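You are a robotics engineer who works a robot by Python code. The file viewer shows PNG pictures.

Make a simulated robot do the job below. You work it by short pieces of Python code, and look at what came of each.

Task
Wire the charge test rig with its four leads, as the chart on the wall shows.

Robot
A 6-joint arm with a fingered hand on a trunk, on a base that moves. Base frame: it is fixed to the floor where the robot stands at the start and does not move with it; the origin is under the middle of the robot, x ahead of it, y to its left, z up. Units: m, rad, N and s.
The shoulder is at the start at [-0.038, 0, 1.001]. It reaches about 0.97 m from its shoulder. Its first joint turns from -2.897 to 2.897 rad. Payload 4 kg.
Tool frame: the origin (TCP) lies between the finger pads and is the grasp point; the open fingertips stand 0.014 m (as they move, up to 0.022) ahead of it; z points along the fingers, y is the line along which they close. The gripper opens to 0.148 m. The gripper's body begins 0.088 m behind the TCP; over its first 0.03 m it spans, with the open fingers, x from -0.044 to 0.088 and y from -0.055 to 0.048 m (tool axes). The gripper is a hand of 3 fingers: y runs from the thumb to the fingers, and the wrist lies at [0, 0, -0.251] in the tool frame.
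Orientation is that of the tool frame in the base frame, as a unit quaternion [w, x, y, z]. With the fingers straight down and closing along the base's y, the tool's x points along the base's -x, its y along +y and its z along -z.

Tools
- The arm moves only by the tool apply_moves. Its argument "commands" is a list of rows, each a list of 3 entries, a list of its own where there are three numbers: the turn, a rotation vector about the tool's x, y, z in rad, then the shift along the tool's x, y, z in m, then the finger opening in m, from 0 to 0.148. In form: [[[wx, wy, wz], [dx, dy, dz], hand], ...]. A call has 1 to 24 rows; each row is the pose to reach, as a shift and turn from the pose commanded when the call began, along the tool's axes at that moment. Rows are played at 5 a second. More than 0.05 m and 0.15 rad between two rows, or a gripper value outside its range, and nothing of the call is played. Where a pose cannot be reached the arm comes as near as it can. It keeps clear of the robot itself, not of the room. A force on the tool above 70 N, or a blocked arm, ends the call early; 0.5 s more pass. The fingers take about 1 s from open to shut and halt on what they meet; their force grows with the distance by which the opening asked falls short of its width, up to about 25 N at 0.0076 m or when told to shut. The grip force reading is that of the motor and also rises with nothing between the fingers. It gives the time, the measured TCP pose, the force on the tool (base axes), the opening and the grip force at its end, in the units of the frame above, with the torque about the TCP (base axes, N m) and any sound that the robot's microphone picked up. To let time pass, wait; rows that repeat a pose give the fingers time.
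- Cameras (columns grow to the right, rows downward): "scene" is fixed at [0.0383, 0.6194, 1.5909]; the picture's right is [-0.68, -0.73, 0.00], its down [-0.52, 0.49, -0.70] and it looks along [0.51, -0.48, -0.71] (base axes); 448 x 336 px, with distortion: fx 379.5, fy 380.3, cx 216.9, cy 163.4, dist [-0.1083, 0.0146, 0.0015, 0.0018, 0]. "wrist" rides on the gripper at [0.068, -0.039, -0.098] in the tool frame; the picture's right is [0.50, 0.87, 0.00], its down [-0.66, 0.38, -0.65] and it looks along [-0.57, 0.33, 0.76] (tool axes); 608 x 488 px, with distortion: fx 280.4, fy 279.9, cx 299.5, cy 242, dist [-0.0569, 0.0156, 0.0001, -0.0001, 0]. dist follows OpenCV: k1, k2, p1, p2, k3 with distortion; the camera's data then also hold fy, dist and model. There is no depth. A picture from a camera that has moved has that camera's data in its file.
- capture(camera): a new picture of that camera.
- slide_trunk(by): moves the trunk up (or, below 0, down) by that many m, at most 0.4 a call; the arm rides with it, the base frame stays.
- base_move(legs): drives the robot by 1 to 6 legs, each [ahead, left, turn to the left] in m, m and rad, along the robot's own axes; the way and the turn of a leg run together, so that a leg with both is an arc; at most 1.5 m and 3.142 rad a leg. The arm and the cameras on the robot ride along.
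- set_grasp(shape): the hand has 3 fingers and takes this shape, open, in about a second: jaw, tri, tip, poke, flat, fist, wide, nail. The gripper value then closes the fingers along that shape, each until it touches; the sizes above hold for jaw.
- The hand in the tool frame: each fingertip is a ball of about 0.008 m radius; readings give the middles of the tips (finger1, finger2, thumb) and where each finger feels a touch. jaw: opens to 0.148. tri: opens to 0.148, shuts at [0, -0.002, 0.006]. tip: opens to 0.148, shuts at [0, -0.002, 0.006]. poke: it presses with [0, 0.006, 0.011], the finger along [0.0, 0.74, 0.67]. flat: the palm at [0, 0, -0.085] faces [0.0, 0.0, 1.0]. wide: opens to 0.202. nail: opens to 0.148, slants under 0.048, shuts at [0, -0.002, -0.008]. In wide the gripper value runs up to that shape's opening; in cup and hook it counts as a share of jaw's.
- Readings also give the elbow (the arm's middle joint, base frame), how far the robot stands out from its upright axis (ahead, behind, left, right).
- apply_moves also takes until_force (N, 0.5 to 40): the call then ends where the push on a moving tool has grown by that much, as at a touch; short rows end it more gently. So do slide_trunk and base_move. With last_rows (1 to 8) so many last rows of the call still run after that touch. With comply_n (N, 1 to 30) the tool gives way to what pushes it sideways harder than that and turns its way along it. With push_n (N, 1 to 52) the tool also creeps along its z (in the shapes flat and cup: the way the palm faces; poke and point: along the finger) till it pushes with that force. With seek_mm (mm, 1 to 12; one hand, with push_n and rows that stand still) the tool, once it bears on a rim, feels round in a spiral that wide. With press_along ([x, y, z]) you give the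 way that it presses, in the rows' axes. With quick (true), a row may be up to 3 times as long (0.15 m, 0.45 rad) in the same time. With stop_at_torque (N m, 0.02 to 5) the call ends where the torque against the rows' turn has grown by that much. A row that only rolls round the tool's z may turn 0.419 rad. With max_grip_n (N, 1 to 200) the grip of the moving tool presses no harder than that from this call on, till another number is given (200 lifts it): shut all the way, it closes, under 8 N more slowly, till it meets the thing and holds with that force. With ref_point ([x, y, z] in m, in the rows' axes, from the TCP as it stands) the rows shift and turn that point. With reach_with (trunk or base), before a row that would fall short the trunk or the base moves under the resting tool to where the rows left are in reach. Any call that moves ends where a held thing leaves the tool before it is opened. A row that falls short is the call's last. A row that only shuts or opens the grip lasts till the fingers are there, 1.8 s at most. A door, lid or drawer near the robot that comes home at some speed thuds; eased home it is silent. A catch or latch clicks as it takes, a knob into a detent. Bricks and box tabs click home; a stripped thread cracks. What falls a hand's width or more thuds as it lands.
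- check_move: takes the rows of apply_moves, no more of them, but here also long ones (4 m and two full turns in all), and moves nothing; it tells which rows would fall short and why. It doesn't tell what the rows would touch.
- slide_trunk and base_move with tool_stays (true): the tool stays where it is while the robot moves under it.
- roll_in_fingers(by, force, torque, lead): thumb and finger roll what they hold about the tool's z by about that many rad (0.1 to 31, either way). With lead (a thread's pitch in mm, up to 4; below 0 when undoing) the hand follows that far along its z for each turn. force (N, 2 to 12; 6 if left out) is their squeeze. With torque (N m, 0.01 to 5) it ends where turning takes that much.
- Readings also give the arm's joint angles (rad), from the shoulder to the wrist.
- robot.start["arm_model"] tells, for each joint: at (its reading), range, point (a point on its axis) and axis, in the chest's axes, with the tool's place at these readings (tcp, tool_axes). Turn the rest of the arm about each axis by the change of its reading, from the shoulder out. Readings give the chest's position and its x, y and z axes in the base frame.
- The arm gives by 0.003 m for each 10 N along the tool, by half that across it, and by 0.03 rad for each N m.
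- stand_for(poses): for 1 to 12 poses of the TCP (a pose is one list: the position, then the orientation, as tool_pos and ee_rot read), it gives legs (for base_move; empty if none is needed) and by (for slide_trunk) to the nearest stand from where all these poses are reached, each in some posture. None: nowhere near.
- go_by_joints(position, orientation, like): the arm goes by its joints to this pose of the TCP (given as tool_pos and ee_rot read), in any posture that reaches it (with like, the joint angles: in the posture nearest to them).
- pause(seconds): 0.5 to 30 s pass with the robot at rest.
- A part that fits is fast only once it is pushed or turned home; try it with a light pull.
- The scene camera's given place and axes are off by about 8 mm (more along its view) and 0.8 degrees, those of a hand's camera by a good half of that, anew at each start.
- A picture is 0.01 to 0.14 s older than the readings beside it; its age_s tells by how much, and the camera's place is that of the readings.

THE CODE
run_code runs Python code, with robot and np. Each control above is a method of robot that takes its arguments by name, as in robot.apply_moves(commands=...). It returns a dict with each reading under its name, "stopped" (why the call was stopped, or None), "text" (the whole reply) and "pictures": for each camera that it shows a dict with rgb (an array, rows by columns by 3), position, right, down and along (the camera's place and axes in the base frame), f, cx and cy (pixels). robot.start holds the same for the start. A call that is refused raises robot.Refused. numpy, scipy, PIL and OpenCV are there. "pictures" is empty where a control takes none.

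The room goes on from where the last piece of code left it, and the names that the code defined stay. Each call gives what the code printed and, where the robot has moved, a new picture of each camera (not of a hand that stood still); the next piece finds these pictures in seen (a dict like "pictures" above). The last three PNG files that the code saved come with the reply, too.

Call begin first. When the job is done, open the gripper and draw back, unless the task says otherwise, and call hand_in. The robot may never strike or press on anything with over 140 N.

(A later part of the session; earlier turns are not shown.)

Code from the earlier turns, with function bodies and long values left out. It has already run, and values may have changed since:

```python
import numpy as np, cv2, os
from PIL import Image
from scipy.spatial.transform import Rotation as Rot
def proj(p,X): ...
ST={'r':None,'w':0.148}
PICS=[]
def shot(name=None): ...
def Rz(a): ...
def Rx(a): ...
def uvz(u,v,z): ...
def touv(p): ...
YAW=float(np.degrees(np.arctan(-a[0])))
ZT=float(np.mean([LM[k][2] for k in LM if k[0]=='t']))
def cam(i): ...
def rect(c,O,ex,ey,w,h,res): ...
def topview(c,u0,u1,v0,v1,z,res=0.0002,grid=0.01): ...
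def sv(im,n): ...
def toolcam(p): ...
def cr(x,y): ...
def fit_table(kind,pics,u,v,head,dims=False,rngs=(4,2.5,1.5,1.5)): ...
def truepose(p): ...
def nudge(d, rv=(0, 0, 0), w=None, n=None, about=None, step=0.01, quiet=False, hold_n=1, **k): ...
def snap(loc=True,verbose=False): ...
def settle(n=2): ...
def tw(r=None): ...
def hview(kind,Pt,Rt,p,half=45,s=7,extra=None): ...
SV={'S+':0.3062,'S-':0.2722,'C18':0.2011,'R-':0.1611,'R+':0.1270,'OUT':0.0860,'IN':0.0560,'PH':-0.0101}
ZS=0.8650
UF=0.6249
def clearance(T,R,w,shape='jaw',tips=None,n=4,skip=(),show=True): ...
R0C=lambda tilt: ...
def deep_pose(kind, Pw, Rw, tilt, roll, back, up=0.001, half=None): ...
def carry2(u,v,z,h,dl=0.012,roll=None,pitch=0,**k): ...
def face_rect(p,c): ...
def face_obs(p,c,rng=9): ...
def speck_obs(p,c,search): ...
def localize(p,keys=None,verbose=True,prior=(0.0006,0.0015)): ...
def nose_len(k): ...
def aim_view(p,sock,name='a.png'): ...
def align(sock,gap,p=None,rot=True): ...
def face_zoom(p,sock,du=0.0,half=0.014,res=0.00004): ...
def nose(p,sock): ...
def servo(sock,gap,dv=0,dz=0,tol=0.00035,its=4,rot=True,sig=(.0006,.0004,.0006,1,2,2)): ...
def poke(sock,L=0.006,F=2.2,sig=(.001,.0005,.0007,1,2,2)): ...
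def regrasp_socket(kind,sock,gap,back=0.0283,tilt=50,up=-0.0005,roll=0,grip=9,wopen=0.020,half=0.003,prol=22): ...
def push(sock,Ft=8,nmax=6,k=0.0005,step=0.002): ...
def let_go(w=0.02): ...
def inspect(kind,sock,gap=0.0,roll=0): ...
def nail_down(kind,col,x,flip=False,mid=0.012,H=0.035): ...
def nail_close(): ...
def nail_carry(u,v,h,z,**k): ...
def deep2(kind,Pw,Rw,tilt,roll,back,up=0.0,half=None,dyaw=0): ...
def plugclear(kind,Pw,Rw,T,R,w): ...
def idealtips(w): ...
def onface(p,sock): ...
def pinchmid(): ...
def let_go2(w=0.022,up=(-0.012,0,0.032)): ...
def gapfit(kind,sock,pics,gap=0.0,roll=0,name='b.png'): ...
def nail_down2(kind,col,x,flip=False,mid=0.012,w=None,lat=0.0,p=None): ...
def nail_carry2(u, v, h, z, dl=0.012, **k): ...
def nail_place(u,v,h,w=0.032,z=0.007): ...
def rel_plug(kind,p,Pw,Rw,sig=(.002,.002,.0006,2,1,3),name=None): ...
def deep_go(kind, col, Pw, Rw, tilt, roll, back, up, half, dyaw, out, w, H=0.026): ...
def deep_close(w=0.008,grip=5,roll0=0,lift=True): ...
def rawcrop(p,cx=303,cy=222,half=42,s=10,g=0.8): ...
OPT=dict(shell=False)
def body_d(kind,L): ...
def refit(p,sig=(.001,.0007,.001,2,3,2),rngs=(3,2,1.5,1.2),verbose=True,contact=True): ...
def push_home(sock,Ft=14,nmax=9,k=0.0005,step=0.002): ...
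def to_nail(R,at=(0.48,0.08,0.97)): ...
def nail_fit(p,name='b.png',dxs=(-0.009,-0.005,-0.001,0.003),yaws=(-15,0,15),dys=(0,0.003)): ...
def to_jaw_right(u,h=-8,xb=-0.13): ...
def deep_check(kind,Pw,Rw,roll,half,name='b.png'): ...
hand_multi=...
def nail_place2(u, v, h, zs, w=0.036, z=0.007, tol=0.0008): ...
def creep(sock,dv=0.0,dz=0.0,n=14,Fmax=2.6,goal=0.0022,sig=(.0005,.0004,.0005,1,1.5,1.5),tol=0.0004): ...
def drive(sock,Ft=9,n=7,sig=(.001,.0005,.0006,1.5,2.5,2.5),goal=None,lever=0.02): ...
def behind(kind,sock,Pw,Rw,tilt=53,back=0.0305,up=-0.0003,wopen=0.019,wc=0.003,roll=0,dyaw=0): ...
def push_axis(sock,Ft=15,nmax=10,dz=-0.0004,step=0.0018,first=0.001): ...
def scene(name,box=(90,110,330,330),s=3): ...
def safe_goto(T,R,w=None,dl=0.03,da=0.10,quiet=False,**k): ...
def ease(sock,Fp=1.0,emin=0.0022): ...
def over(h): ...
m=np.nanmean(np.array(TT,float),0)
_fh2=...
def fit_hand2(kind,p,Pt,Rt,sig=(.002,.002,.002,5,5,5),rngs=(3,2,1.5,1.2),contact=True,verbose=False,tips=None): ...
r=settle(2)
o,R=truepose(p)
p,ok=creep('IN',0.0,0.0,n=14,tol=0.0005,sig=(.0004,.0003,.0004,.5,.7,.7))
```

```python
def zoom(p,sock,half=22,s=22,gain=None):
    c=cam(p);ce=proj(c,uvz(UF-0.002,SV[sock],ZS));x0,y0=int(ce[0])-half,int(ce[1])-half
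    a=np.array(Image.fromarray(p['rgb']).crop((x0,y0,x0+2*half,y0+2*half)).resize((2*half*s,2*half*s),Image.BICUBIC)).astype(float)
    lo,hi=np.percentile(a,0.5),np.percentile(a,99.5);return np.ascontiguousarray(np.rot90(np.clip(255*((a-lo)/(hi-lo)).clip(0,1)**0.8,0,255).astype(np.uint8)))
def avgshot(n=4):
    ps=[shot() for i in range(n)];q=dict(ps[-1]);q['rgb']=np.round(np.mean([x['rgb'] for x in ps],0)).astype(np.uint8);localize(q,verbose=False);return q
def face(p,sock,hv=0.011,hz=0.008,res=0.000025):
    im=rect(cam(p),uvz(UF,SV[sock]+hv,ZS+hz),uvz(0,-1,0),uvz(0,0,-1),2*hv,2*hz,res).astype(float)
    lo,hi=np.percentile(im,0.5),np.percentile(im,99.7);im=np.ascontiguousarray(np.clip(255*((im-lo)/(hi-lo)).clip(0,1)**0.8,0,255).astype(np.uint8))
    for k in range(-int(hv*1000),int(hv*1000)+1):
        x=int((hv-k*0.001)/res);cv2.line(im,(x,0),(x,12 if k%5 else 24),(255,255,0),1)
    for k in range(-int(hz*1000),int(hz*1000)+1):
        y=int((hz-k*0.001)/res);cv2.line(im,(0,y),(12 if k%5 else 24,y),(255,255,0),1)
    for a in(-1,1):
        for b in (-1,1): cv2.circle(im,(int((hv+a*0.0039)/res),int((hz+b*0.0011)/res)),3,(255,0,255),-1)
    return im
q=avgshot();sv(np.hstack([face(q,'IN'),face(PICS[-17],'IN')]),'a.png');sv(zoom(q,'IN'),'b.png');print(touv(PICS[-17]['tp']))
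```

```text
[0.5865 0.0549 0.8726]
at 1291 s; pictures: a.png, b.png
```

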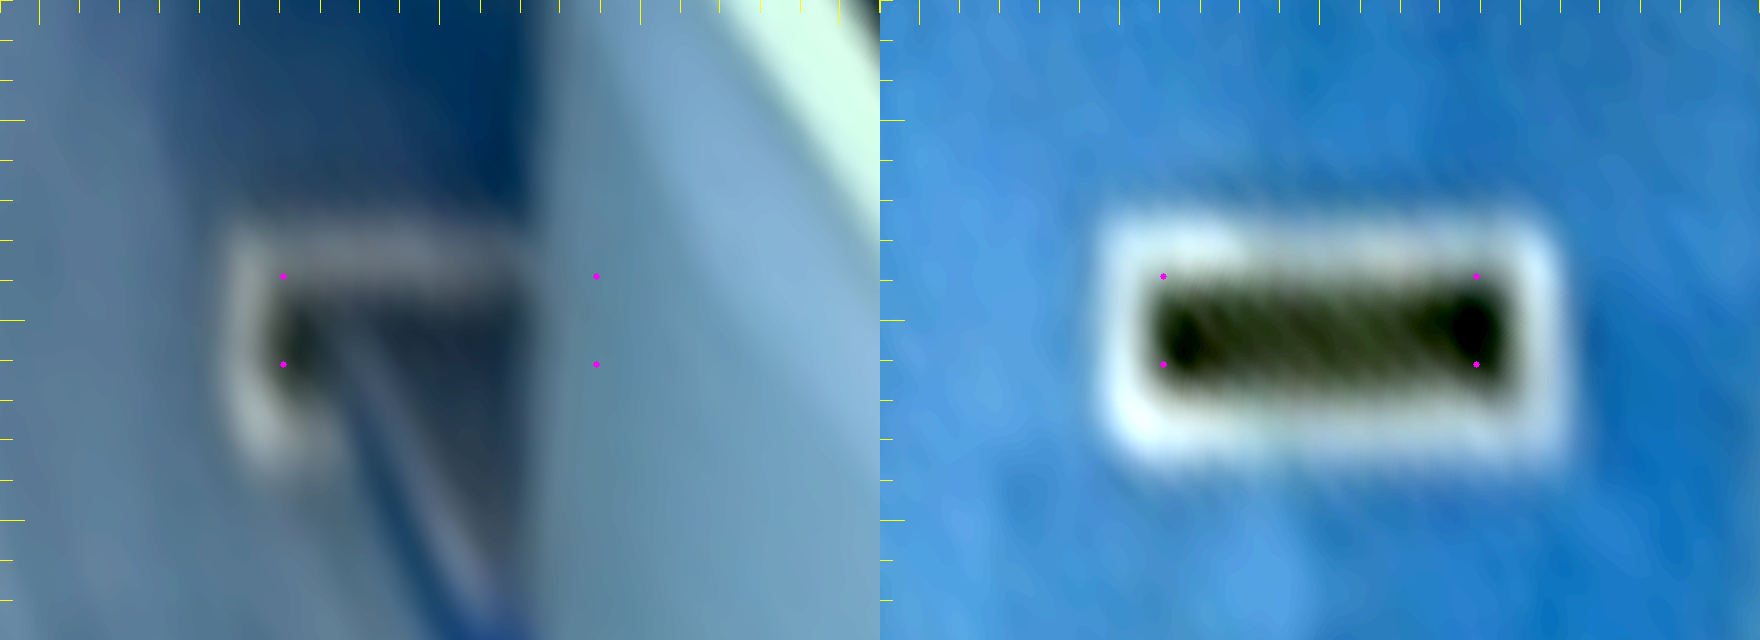

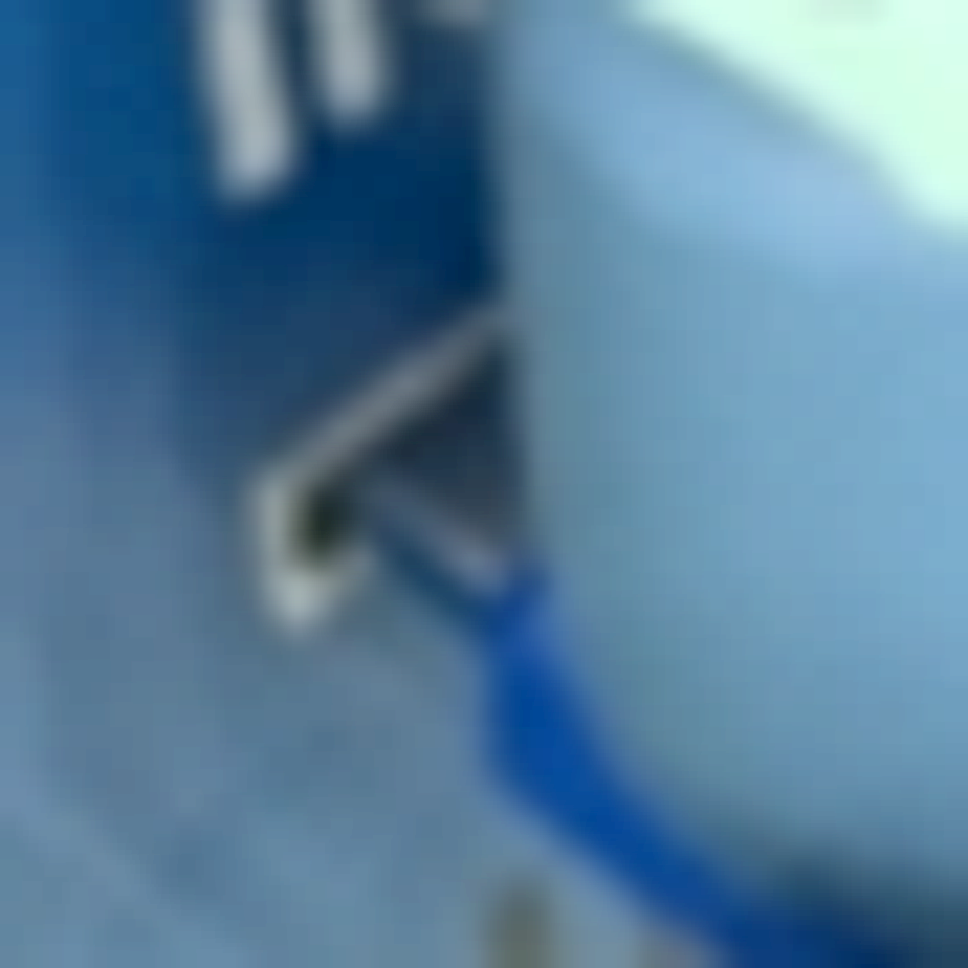

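```python
r=nudge((-0.0022,0,0),n=2,hold_n=2,quiet=True);print(np.round(touv(r['mean force']),1))
r=nudge((0,0.0009,0.0003),n=1,hold_n=2,quiet=True)
p,ok=creep('IN',0.0005,0.0005,n=10,tol=0.0005,sig=(.0004,.0003,.0004,.5,.7,.7));print(ok)
q=avgshot();sv(face(q,'IN'),'a.png');aim_view(q,'IN','b.png')
```

```text
[ 0.4 -0.6  0.3]
d [ 1.2 -0.7  0.2] F [-1.1  0.1 -0.1] nose [-1.48  1.17  1.02] [ 0.1  0.1 -0.6]
d [-1.2  0.   0. ] F [-0.   0.6 -0.3] nose [-1.5   0.71  0.84] [ 1.6  0.7 -0.6]
d [ 0.8 -0.1 -0.2] F [ 0.1  0.9 -0.1] nose [-1.53  0.89  0.8 ] [ 2.   0.9 -0.6]
d [ 0.8 -0.2 -0.2] F [-1.2  0.2 -0.1] nose [-0.88  0.47  0.07] [ 1.6  0.6 -0.6]
d [0.8 0.  0.2] F [-2.1  0.2 -0.2] nose [-0.75  0.91  1.1 ] [ 1.4  0.7 -0.6]
d [-1.2  0.   0. ] F [-1.4  0.2 -0.2] nose [-0.93  0.91  1.27] [ 1.9  1.2 -0.6]
d [-1.2  0.   0. ] F [ 0.3 -0.1 -0.4] nose [-2.13  1.17  1.21] [ 1.3  0.9 -0.7]
d [ 1.2 -0.5 -0.6] F [-0.7  0.4 -0.2] nose [-1.71  0.6   0.33] [ 1.5  0.9 -0.6]
d [ 0.8 -0.1  0.1] F [-1.5  0.6 -0.1] nose [-1.02  0.54  0.58] [ 1.6  0.8 -0.7]
d [ 0.8 -0.  -0. ] F [-2.1  0.5  0.3] nose [-0.37  0.31 -0.2 ] [ 1.4  0.5 -0.7]
False
nose gap/dv/dz mm [-0.38  0.31 -0.2 ]
at 1302 s; pictures: scene, wrist, a.png, b.png
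```

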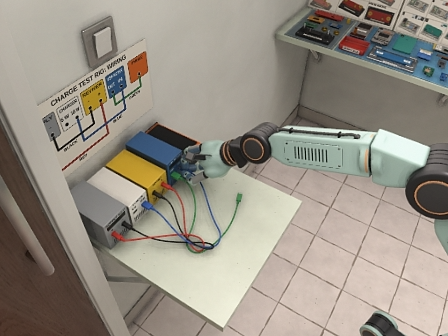

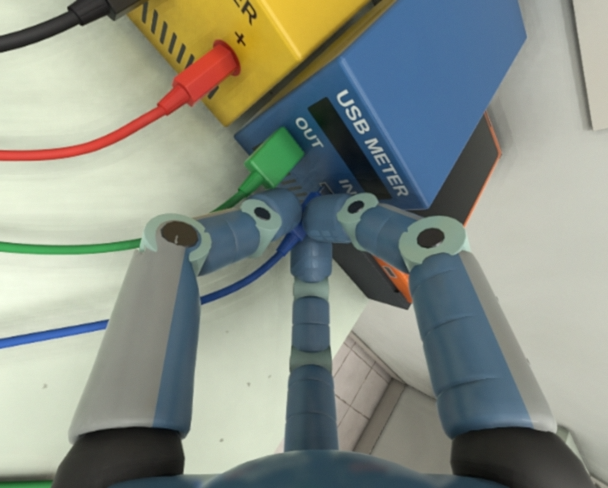

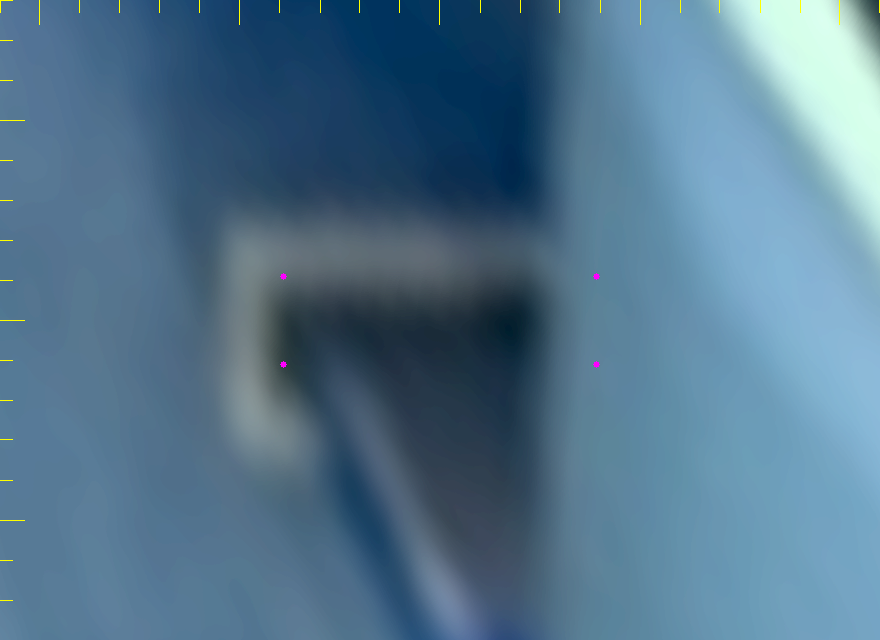

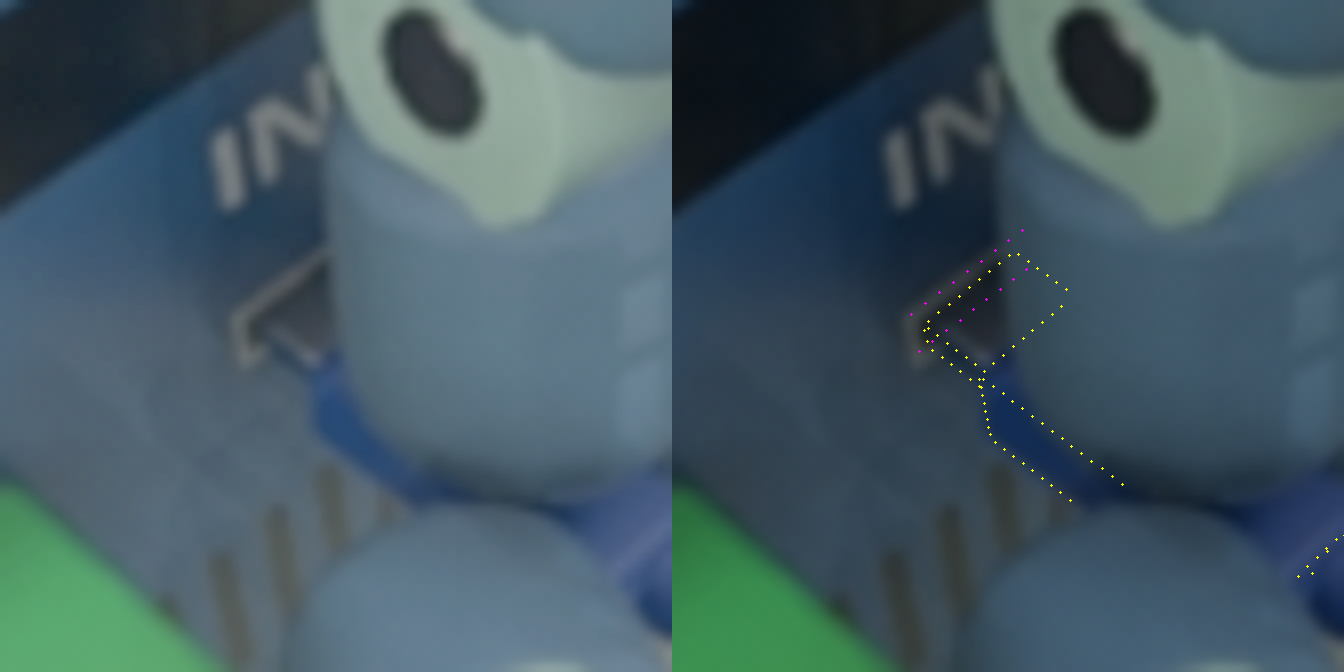

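```python
def step(d,sock='IN',sig=(.0005,.0003,.0004,.5,1,1),n=1):
    r=nudge(np.array(d)/1000,n=n,hold_n=3,quiet=True);F=touv(r['mean force']);q=avgshot(2);refit(q,sig=sig,verbose=False);e,N,Rw,o=nose(q,sock)
    print('d',d,'F',np.round(F,1),'tool',np.round(touv(q['tp'])*1000,1),'nose',np.round(e*1000,2),np.round(Rot.from_matrix(Rz(YAW).T@Rw).as_euler('ZYX',degrees=True),1),'f1 touch',(r.get('touch') or [None])[0],[l for l in r['text'].split('\n') if 'hear' in l])
    return cv2.resize(face(q,sock),None,fx=0.5,fy=0.5,interpolation=cv2.INTER_AREA),F
ims=[step(d)[0] for d in [(-0.9,0.2,0.5),(0,0.2,0.5),(0,0.1,0.4)]]
sv(np.hstack(ims),'a.png')
```

```text
d (-0.9, 0.2, 0.5) F [-0.9  0.1  0.2] tool [597.   55.8 872.6] nose [-0.53  0.36  0.07] [ 1.4  0.3 -0.7] f1 touch None []
d (0, 0.2, 0.5) F [-0.8  0.3 -0.3] tool [596.6  55.9 873.7] nose [-0.6   0.56  0.87] [ 1.9  0.8 -0.7] f1 touch None []
d (0, 0.1, 0.4) F [-0.2 -0.1 -0.5] tool [596.4  55.5 874.9] nose [-0.72  0.76  1.62] [ 2.4  1.3 -0.8] f1 touch None []
at 1304 s; pictures: scene, wrist, a.png
```

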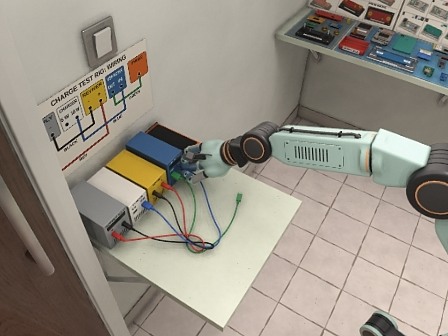

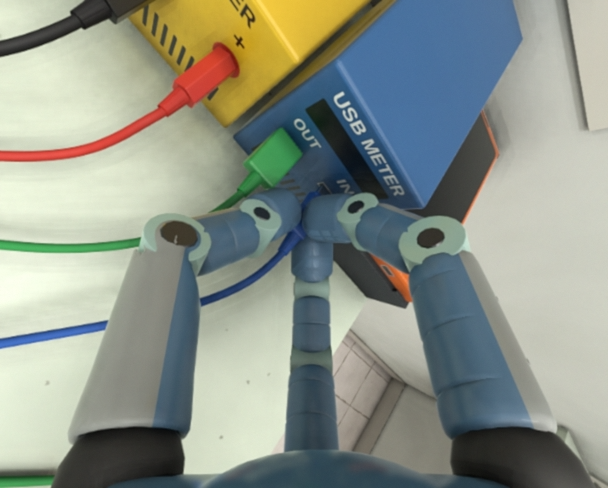

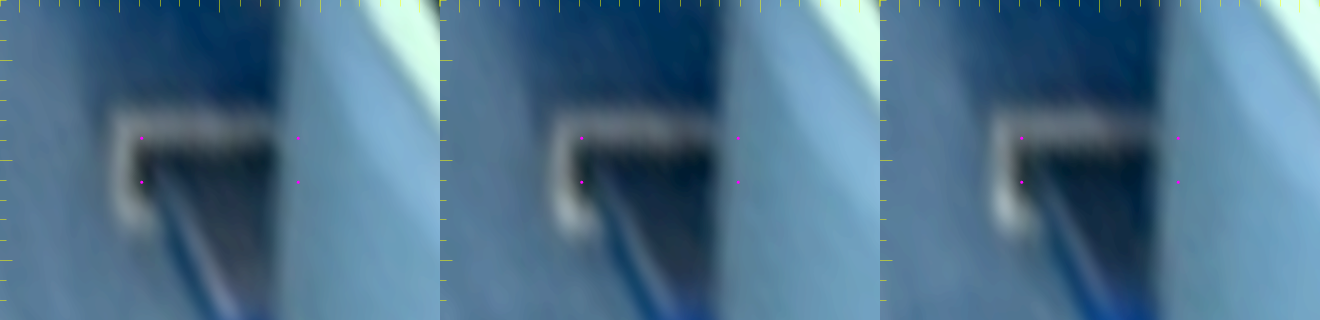

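```python
def face2(q,sock): return cv2.resize(face(q,sock,hv=0.014,hz=0.016),None,fx=0.35,fy=0.35,interpolation=cv2.INTER_AREA)
ims=[]
for d in [(0.6,0.2,-1.0),(1.0,0.1,-0.3),(1.0,0,0),(1.0,0,0)]:
    im,F=step(d,sig=(.001,.0005,.0006,1,2,1));q=PICS[-1];localize(q,verbose=False);ims.append(face2(q,'IN'))
    if F[0]<-5: break
sv(np.hstack(ims),'a.png');sv(np.ascontiguousarray(hview('C',ST['Pt'],ST['Rt'],q)),'b.png')
```

```text
d (0.6, 0.2, -1.0) F [-0.3  0.1 -0.2] tool [597.4  55.8 874.3] nose [-0.66  0.52  0.53] [ 1.8  0.5 -0.9] f1 touch None []
d (1.0, 0.1, -0.3) F [-1.3  0.3  0.2] tool [596.4  57.3 873.7] nose [-0.41  0.52  0.09] [ 0.5 -0.6 -1. ] f1 touch None []
d (1.0, 0, 0) F [-1.7  0.2  0.2] tool [597.1  56.3 874.2] nose [-0.4   0.77  0.41] [-0.4 -1.2 -1.4] f1 touch None []
d (1.0, 0, 0) F [-3.6  0.  -0.1] tool [598.   57.7 874.3] nose [0.18 0.73 0.78] [-0.8 -1.2 -1.2] f1 touch None []
at 1308 s; pictures: scene, wrist, a.png, b.png
```

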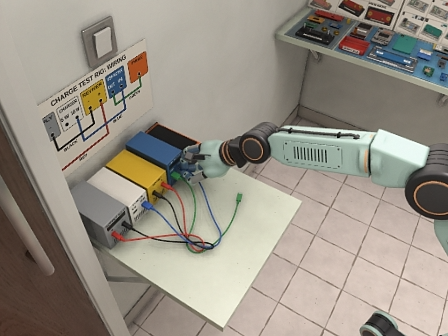

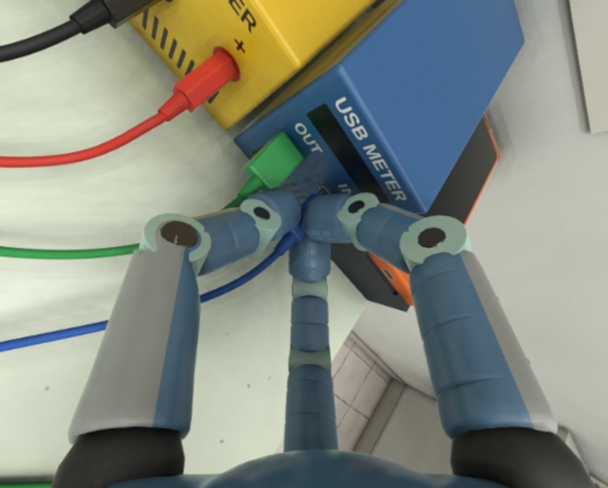

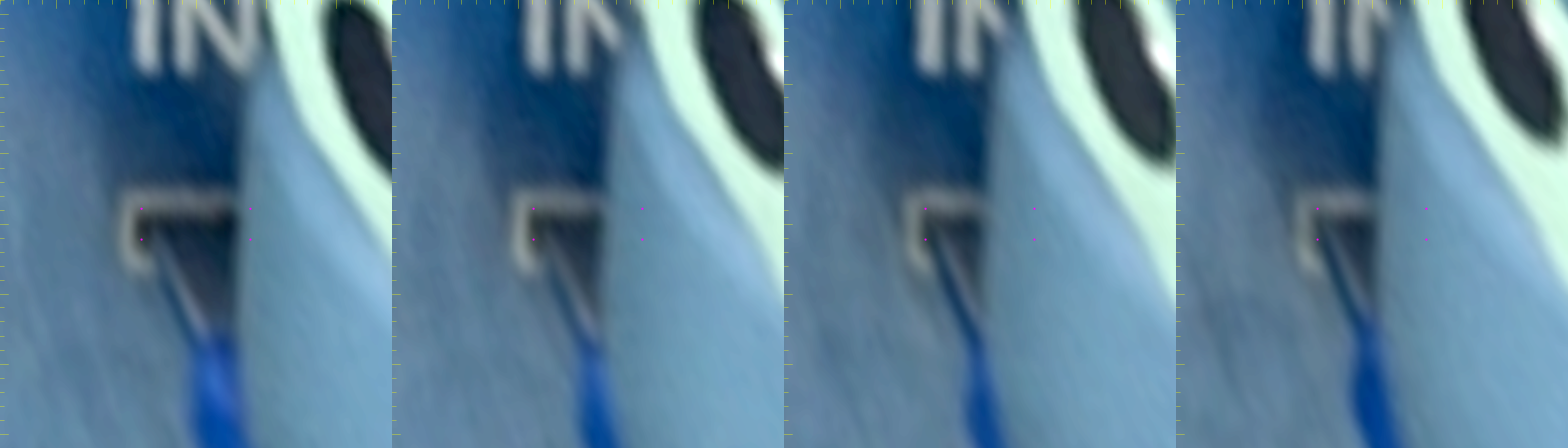

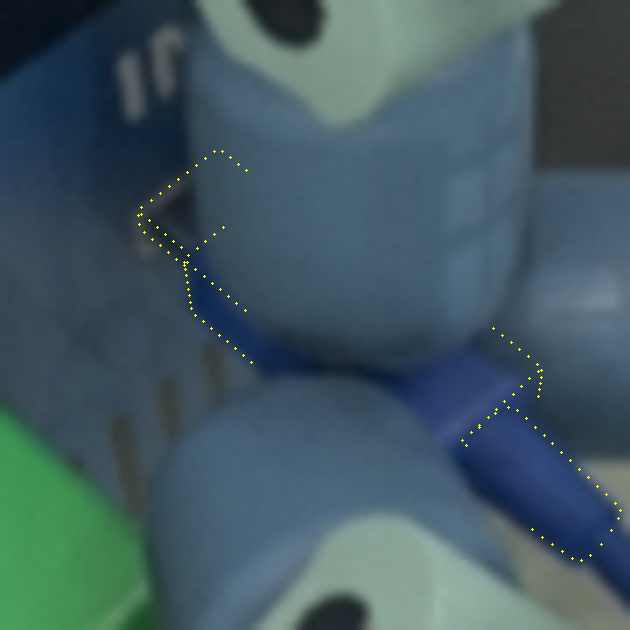

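```python
ims=[]
for d in [(1.0,-0.2,-0.2),(1.0,0,0),(1.0,0,0),(1.0,0,0)]:
    im,F=step(d,sig=(.001,.0005,.0006,1,2,1),n=2);q=PICS[-1];localize(q,verbose=False);ims.append(face2(q,'IN'))
    print('  touch',np.round((np.array(ST['r']['touch'][1:])-ST['Pt'])@ST['Rt']*1000,1).tolist(),ST['r']['finger_force'])
    if F[0]<-7.5: break
sv(np.hstack(ims),'a.png');sv(np.ascontiguousarray(hview('C',ST['Pt'],ST['Rt'],q)),'b.png')
```

```text
d (1.0, -0.2, -0.2) F [-4.9  0.2 -0.2] tool [600.   57.1 872.1] nose [ 1.05  0.26 -0.44] [-0.6 -0.9 -1.1] f1 touch None []
  touch [[-18.7, -5.0, 0.3], [-19.1, 6.2, 1.7]] 5.6
d (1.0, 0, 0) F [-2.2 -0.1 -0.1] tool [602.9  56.  872.6] nose [ 1.19  0.   -0.56] [ 0.5 -0.1 -0.9] f1 touch [-0.0001, 0.006, 0.0074] []
  touch [[-14.5, -5.5, 1.6], [-16.1, 6.4, 2.6]] 4.7
d (1.0, 0, 0) F [-3.3 -0.2  0.6] tool [603.   55.5 872.2] nose [ 0.92 -0.1  -0.88] [ 1.  -0.1 -0.7] f1 touch [0.0019, 0.0061, 0.0092] []
  touch [[-15.3, -5.3, 1.7], [-16.0, 6.3, 2.1]] 4.6
d (1.0, 0, 0) F [-1.6 -0.2  1.2] tool [604.3  57.5 873.2] nose [ 1.9  -0.   -0.52] [-0.7 -1.8 -0.8] f1 touch [0.002, 0.0048, 0.0111] []
  touch [[-14.5, -6.4, 3.0], [-15.3, 6.9, 3.5]] 3.6
at 1313 s; pictures: scene, wrist, a.png, b.png
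```

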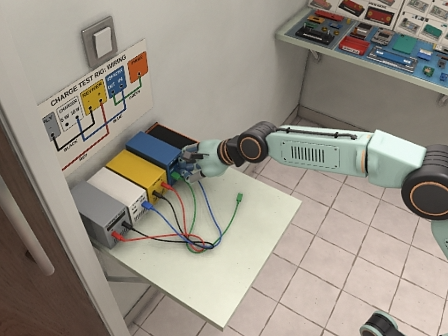

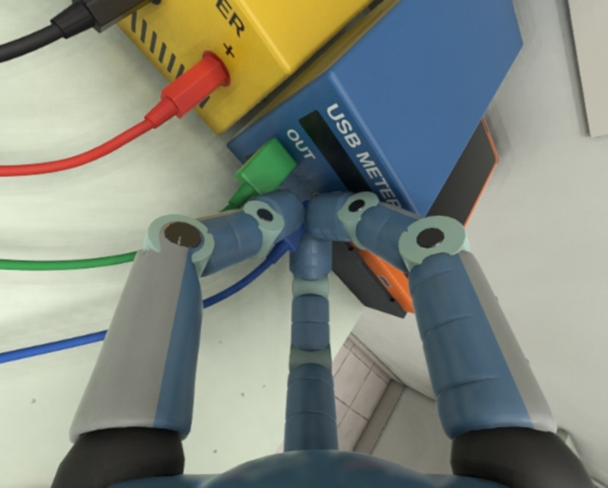

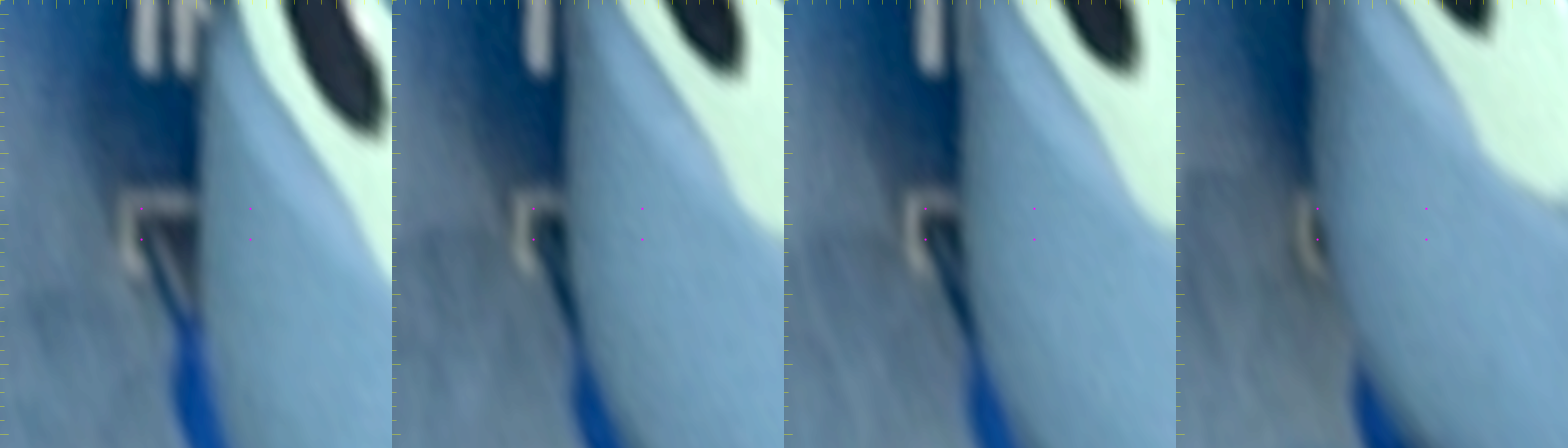

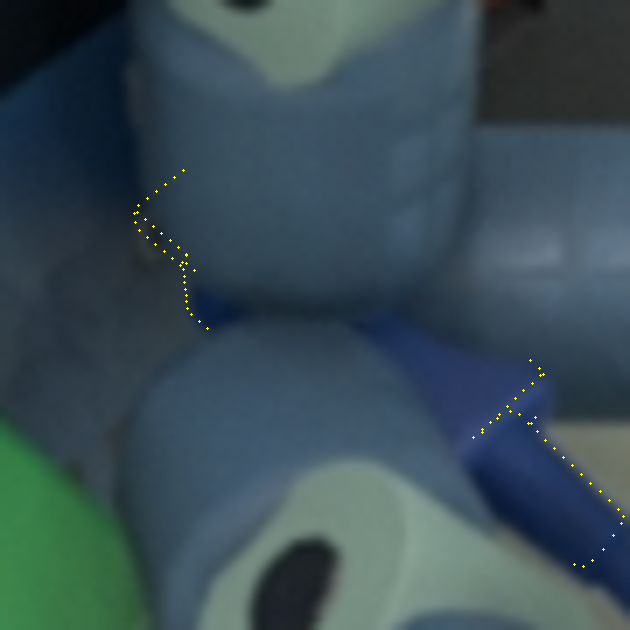

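```python
q=avgshot(4);print(ST['r']['text'].split('joint angles')[0])
OPT['C']=np.mean(ST['r']['touch'][1:],0)
P0s,R0s=ST['Pt'].copy(),ST['Rt'].copy()
out=hand_multi(q,rolls=(-8,0,8),dxs=(-0.003,-0.001),dzs=(-0.002,0),dys=(-0.001,),top=3,sig=(.002,.002,.002,6,6,5))
print(np.round(nose(q,'IN')[0]*1000,1))
ce=proj(toolcam(q),ST['Pt']-ST['Rt'][:,0]*0.014);x0,y0=int(ce[0])-50,int(ce[1])-50
raw=np.rot90(np.array(Image.fromarray(q['rgb']).crop((x0,y0,x0+100,y0+100)).resize((1000,1000),Image.BICUBIC)))
sv(np.clip(255*(raw/150.)**0.8,0,255).astype(np.uint8),'a.png')
```

```text
t: 1313.1
tool_pos: [0.5727, 0.2012, 0.8732]
ee_rot: [-0.013, 0.86, 0.305, 0.409]
wrist_force: [-1.6, -0.2, 0.8]
mean force: [-1.47, -0.57, 1.17]
moment: [-0.02, 0.03, -0.03]
gripper_width: 0.0102
finger_force: 3.6
shape: jaw
fingertips: [[0.0064, 0.0028, 0.0028], [-0.0082, 0.0055, 0.0041], [-0.0002, -0.0113, 0.0046]]
touch: [[0.002, 0.0048, 0.0111], [-0.0065, 0.0046, 0.0037], [-0.0015, -0.0078, 0.0043]]

0.66 plug front uvz [0.6187 0.0569 0.866 ] head/pitch(down+)/roll [ 2.  -8.4 -1.5] 
 tips in plug frame mm [[-5.3, -0.6, 11.1], [-13.8, -8.1, 1.4], [-13.3, 10.4, 3.4]]
0.66 plug front uvz [0.6187 0.057  0.8662] head/pitch(down+)/roll [ 2.  -8.8 -1.2] 
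 tips in plug frame mm [[-5.2, -0.6, 10.9], [-13.8, -8.1, 1.4], [-13.3, 10.4, 3.2]]
0.65 plug front uvz [0.6188 0.0568 0.8658] head/pitch(down+)/roll [ 2.2 -8.7 -1.1] 
 tips in plug frame mm [[-5.3, -0.4, 11.3], [-13.9, -7.9, 1.8], [-13.3, 10.6, 3.6]]
[0.4 1.1 2. ]
at 1313 s; pictures: b.png, a.png
```

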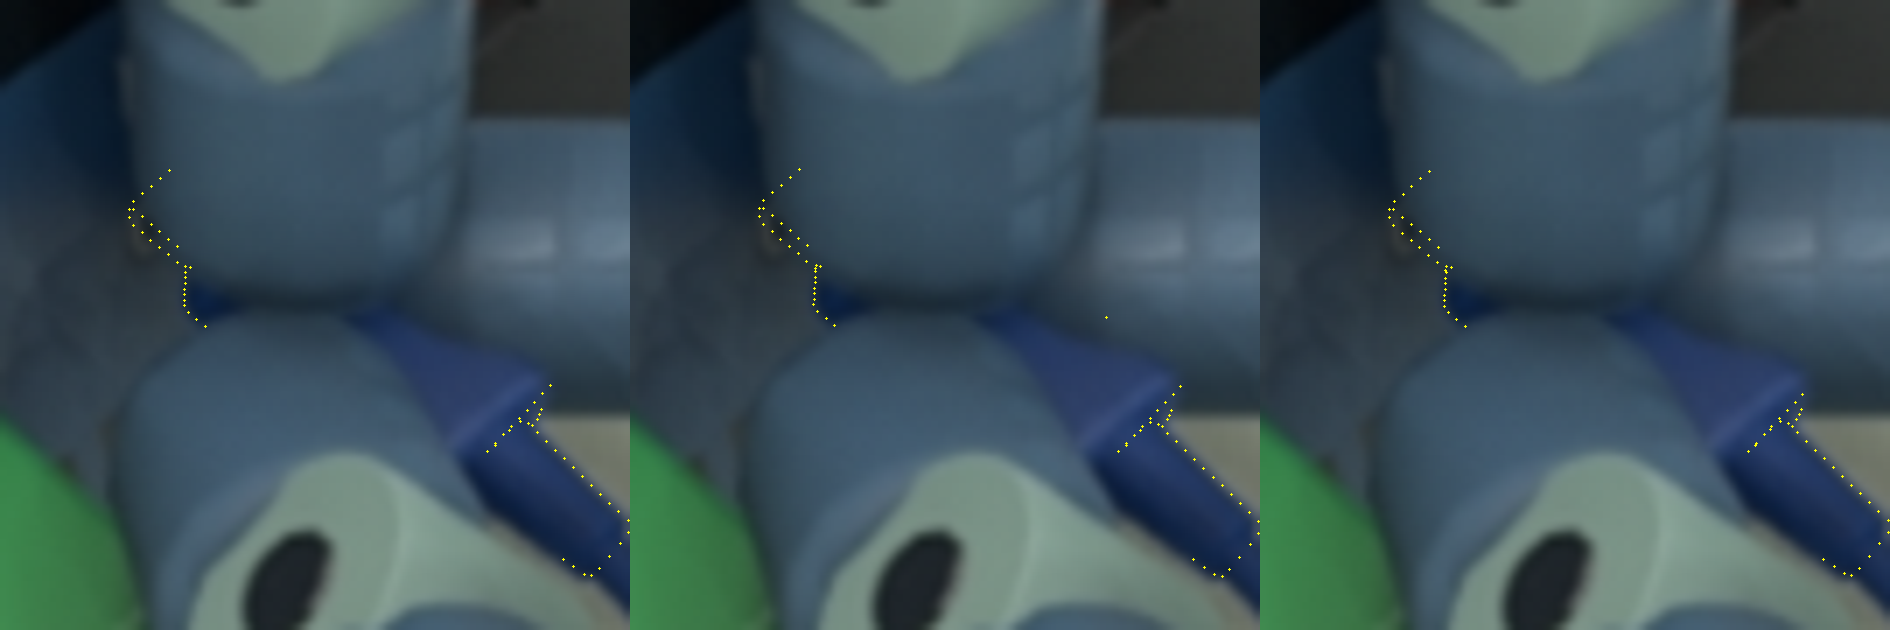

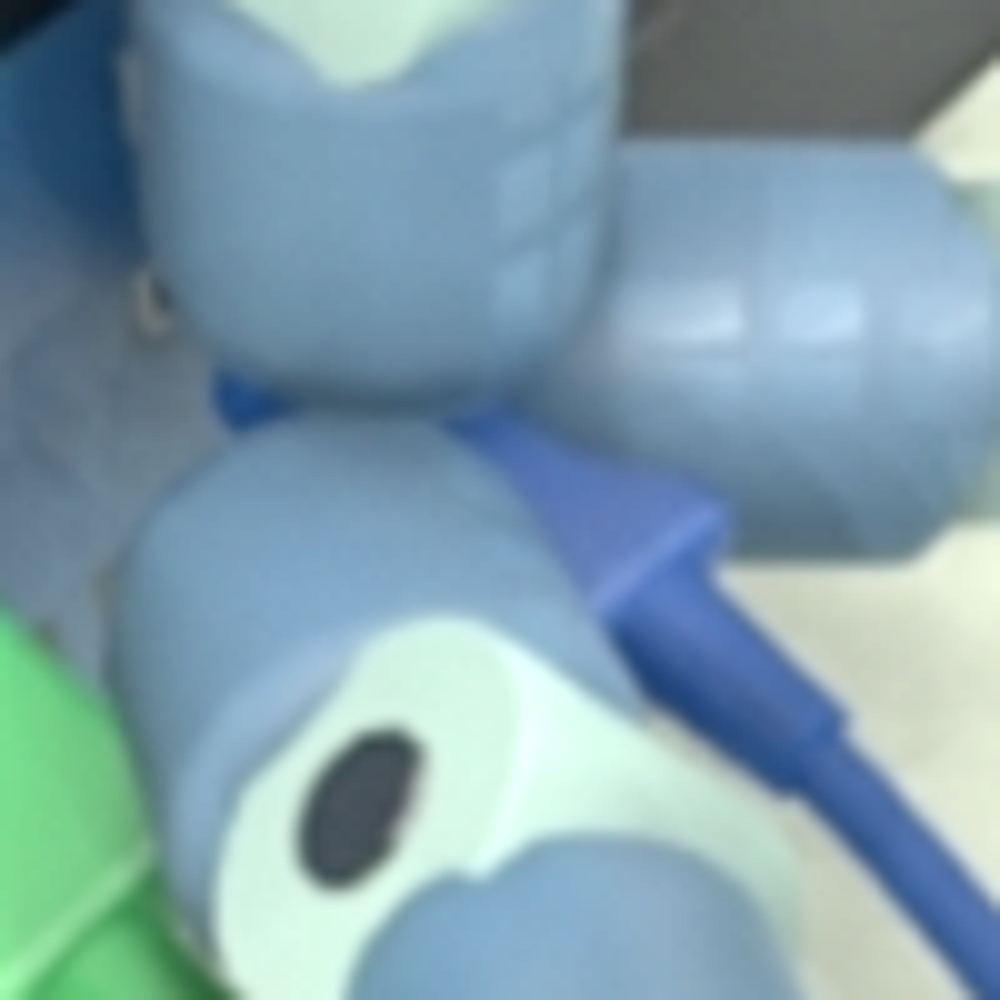

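```python
ims=[]
for d in [(-0.5,-0.3,1.0),(-1.0,0,0.5),(-1.0,0,0),(-1.0,0,0)]:
    im,F=step(d,sig=(.001,.0005,.0006,1,3,1),n=2);q=PICS[-1];localize(q,verbose=False);ims.append(face2(q,'IN'))
    print('  touch',np.round((np.array(ST['r']['touch'][1:])-ST['Pt'])@ST['Rt']*1000,1).tolist(),ST['r']['finger_force'],ST['r']['gripper_width'])
    if F[0]>1.0: break
sv(np.hstack(ims),'a.png');sv(np.ascontiguousarray(hview('C',ST['Pt'],ST['Rt'],q)),'b.png')
```

```text
d (-0.5, -0.3, 1.0) F [-0.6  0.   0.1] tool [604.1  56.6 874.1] nose [0.25 1.05 2.13] [ 2.7 -7.2 -1.5] f1 touch [0.0027, 0.0035, 0.0104] []
  touch [[-12.8, -6.1, 1.4], [-13.1, 6.1, 2.5]] 3.2 0.0091
d (-1.0, 0, 0.5) F [ 0.6  0.2 -0.1] tool [602.9  56.5 874.1] nose [0.25 0.85 2.2 ] [ 3.5 -4.4 -1.4] f1 touch None []
  touch [[-12.6, -5.5, 2.3], [-13.9, 6.7, 1.7]] 3.2 0.0091
d (-1.0, 0, 0) F [-0.2  0.  -0.1] tool [601.5  57.4 874.4] nose [-1.66  1.16  2.16] [ 3.4 -4.7 -1.4] f1 touch None []
  touch [[-12.4, -5.9, 2.1], [-13.0, 6.1, 2.9]] 2.3 0.0078
d (-1.0, 0, 0) F [-0.2  0.3 -0.4] tool [601.5  56.7 873.8] nose [-2.12  0.72  2.35] [ 2.4 -8.2 -1.3] f1 touch None []
  touch [[-13.0, -6.0, 1.7], [-12.9, 6.7, 3.4]] 2.8 0.0077
at 1319 s; pictures: scene, wrist, a.png, b.png
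```

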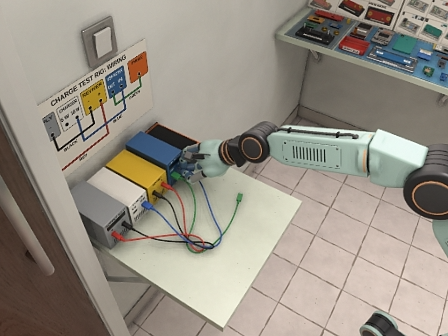

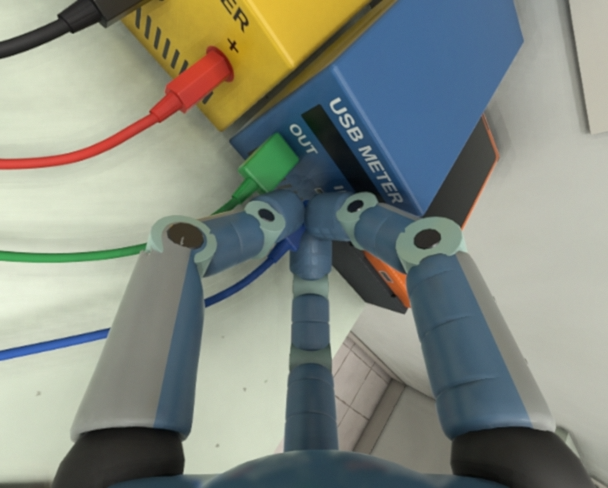

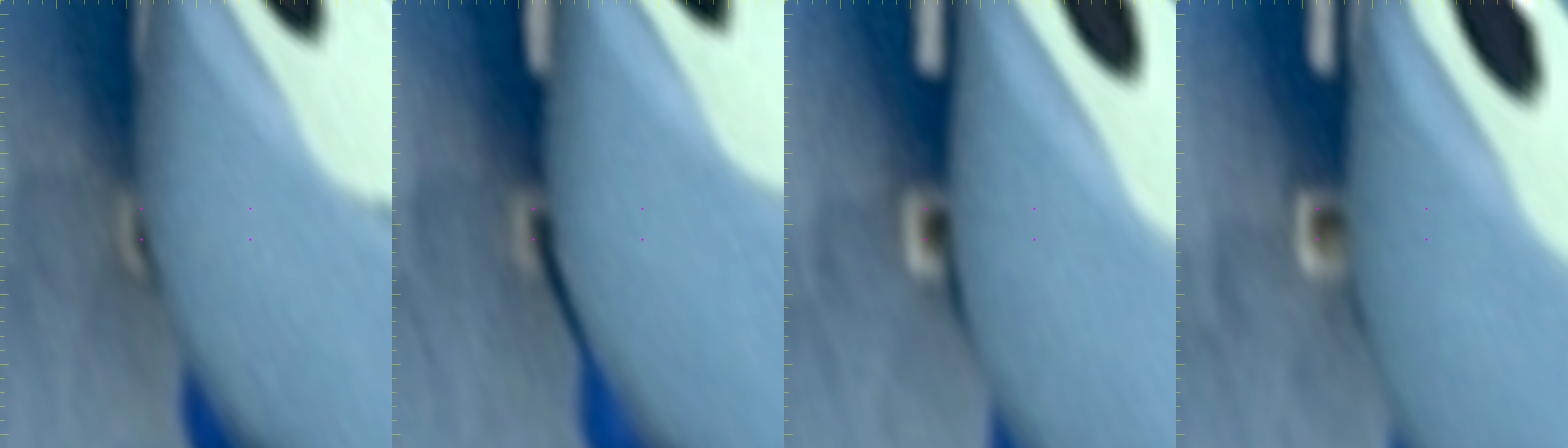

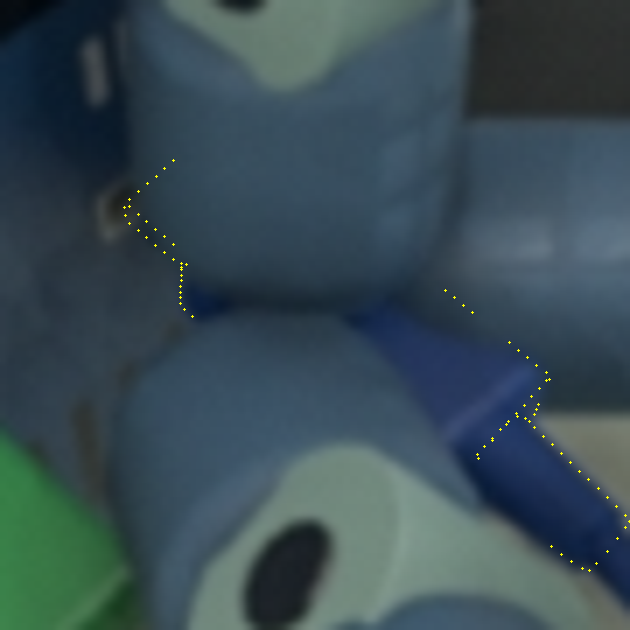

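```python
r=nudge((-0.025,-0.004,0),n=6,hold_n=0,quiet=True);print(r['gripper_width'],r['finger_force'],r.get('touch'))
r=nudge((-0.035,-0.012,-0.020),n=9,hold_n=2,quiet=True);print(r['gripper_width'],r['finger_force'],r.get('touch'));tw()
p=snap(verbose=True);OPT['C']=np.mean(ST['r']['touch'][1:],0) if ST['r'].get('touch') and None not in ST['r']['touch'][1:] else OPT['C']
im=refit(p,sig=(.001,.001,.001,3,5,3));sv(np.ascontiguousarray(im),'b.png')
```

```text
0.0077 2.6 [None, [-0.0056, 0.0033, 0.0053], [-0.0022, -0.0067, 0.0054]]
0.0057 0.7 [None, [-0.0071, 0.0041, 0.0062], [-0.0014, -0.0074, 0.0058]]
   tips z-ZT [37.  24.9 26.8] f1-f2 gap 17.8 tool [[8.1, 4.7, 5.4], [-9.6, 6.1, 5.2], [-0.2, -11.3, 6.5]]
loc face 10 specks 1 median px 0.24 dx [-0.   0.2 -0.6  0.5 -0.5 -1.3]
fit2 n 61 score 0.48 x [ 0.1  0.  -0.3] [-0.7 -0.5 -1.8] sd [0.17 0.27 0.63] [2.7 2.  0.9] tip d [17.4  7.7  8.3]
plug front uvz [0.5552 0.0409 0.8468] head/pitch(down+)/roll [ 0.6 -8.8 -1.6] 
 tips in plug frame mm [[-2.2, -1.2, 10.7], [-14.2, -8.9, 0.0], [-12.9, 10.7, 2.3]]
at 1323 s; pictures: scene, wrist, b.png
```

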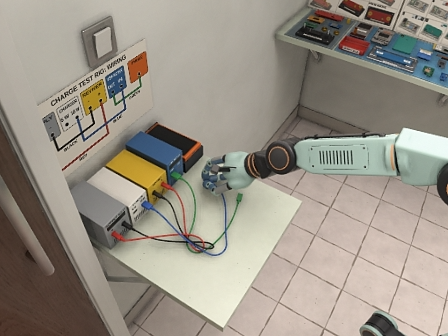

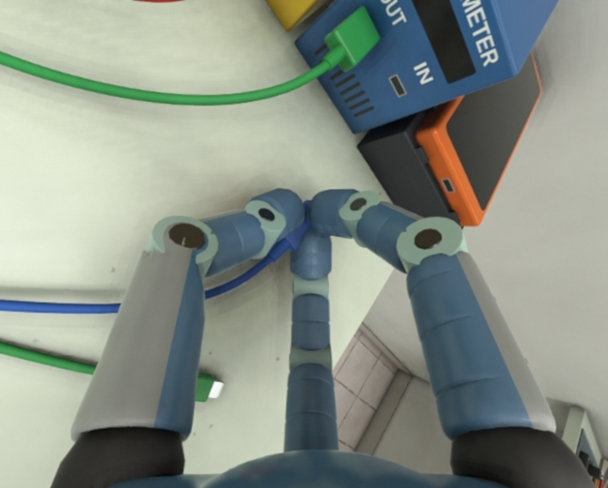

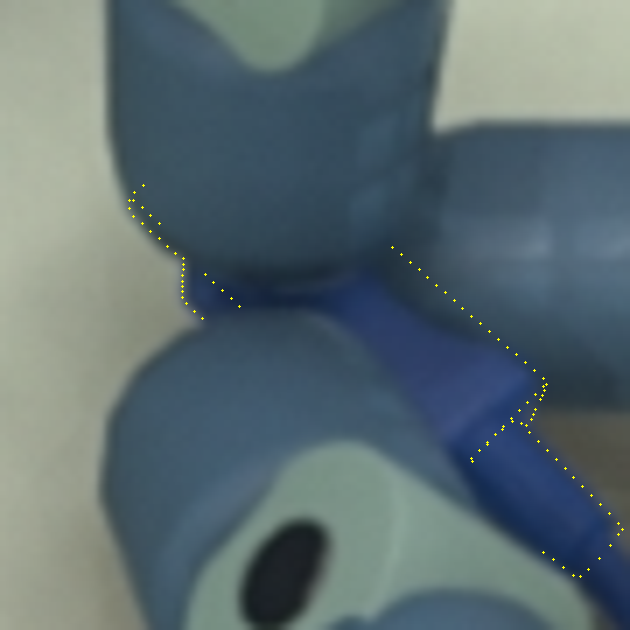

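```python
r=nudge((0,0,-0.011),n=5,hold_n=1,quiet=True);print(r['gripper_width'],r['finger_force'],r.get('touch'));tw()
r=nudge((0,0,0),w=0.002,n=1,hold_n=5,max_grip_n=5);tw()
p=snap(verbose=True);OPT['C']=np.mean(ST['r']['touch'][1:],0) if ST['r'].get('touch') and None not in ST['r']['touch'][1:] else OPT['C']
im=refit(p,sig=(.001,.001,.001,3,5,3));sv(np.ascontiguousarray(im),'b.png')
```

```text
0.0062 0.5 [None, [-0.0068, 0.0026, 0.0059], [-0.0011, -0.0075, 0.0063]]
   tips z-ZT [26.2 13.6 15.5] f1-f2 gap 17.8 tool [[8.0, 3.9, 4.3], [-9.6, 6.1, 5.2], [-0.2, -11.3, 6.5]]
t 1325.9 uvz [0.5406 0.0401 0.8426] F [-0.  -0.3 -0.3] w 0.0068 ff 5.1 {'touch': [[0.0015, 0.0033, 0.0093], [-0.0062, 0.0042, 0.006], [-0.0008, -0.0077, 0.0054]]} 
   tips z-ZT [25.1 15.  17.4] f1-f2 gap 13.3 tool [[5.0, 3.7, 2.7], [-7.7, 6.8, 5.3], [-0.1, -9.8, 4.3]]
loc face 8 specks 1 median px 0.13 dx [ 0.3  0.5 -0.3  0.5 -0.7 -0.7]
fit2 n 55 score 0.5 x [-0.3 -0.2  0.2] [-1.3  6.7  2.3] sd [0.18 0.28 0.67] [2.5 2.4 1. ] tip d [17.5  7.3  8.6]
plug front uvz [0.5556 0.0408 0.8338] head/pitch(down+)/roll [ 2.6 -2.  -3.1] 
 tips in plug frame mm [[-7.5, -2.1, 11.4], [-12.7, -8.8, 1.1], [-13.5, 9.2, 4.5]]
at 1326 s; pictures: scene, wrist, b.png
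```

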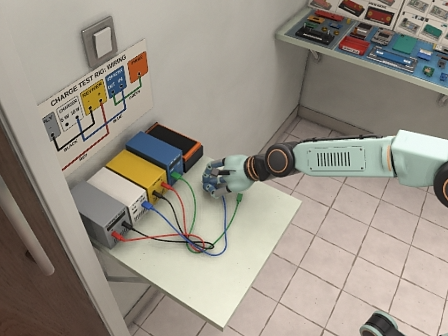

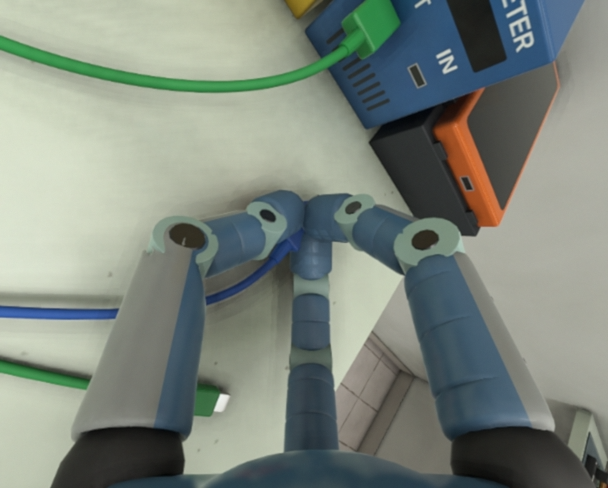

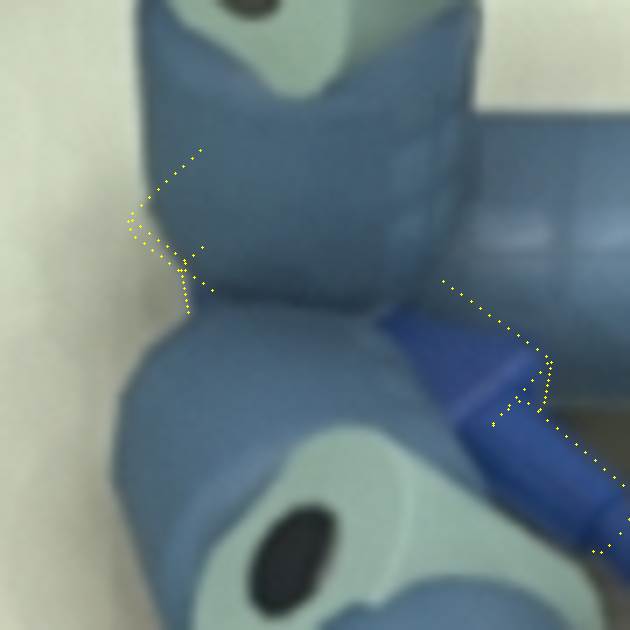

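```python
sv(topview(cam(p),0.42,0.52,-0.01,0.11,ZT+0.004,res=0.00015),'a.png')
x,im=fit_table('C',[p,PICS[-2]],0.4633,0.0359,-63.7,rngs=(4,2.5,1.5,1.5));sv(im,'b.png');print(x)
```

```text
fit n 22 rms 0.31 x [  0.4612   0.0343 -63.8151] sd [0.0025 0.0013 5.4387]
[  0.4612   0.0343 -63.8151]
at 1326 s; pictures: a.png, b.png
```

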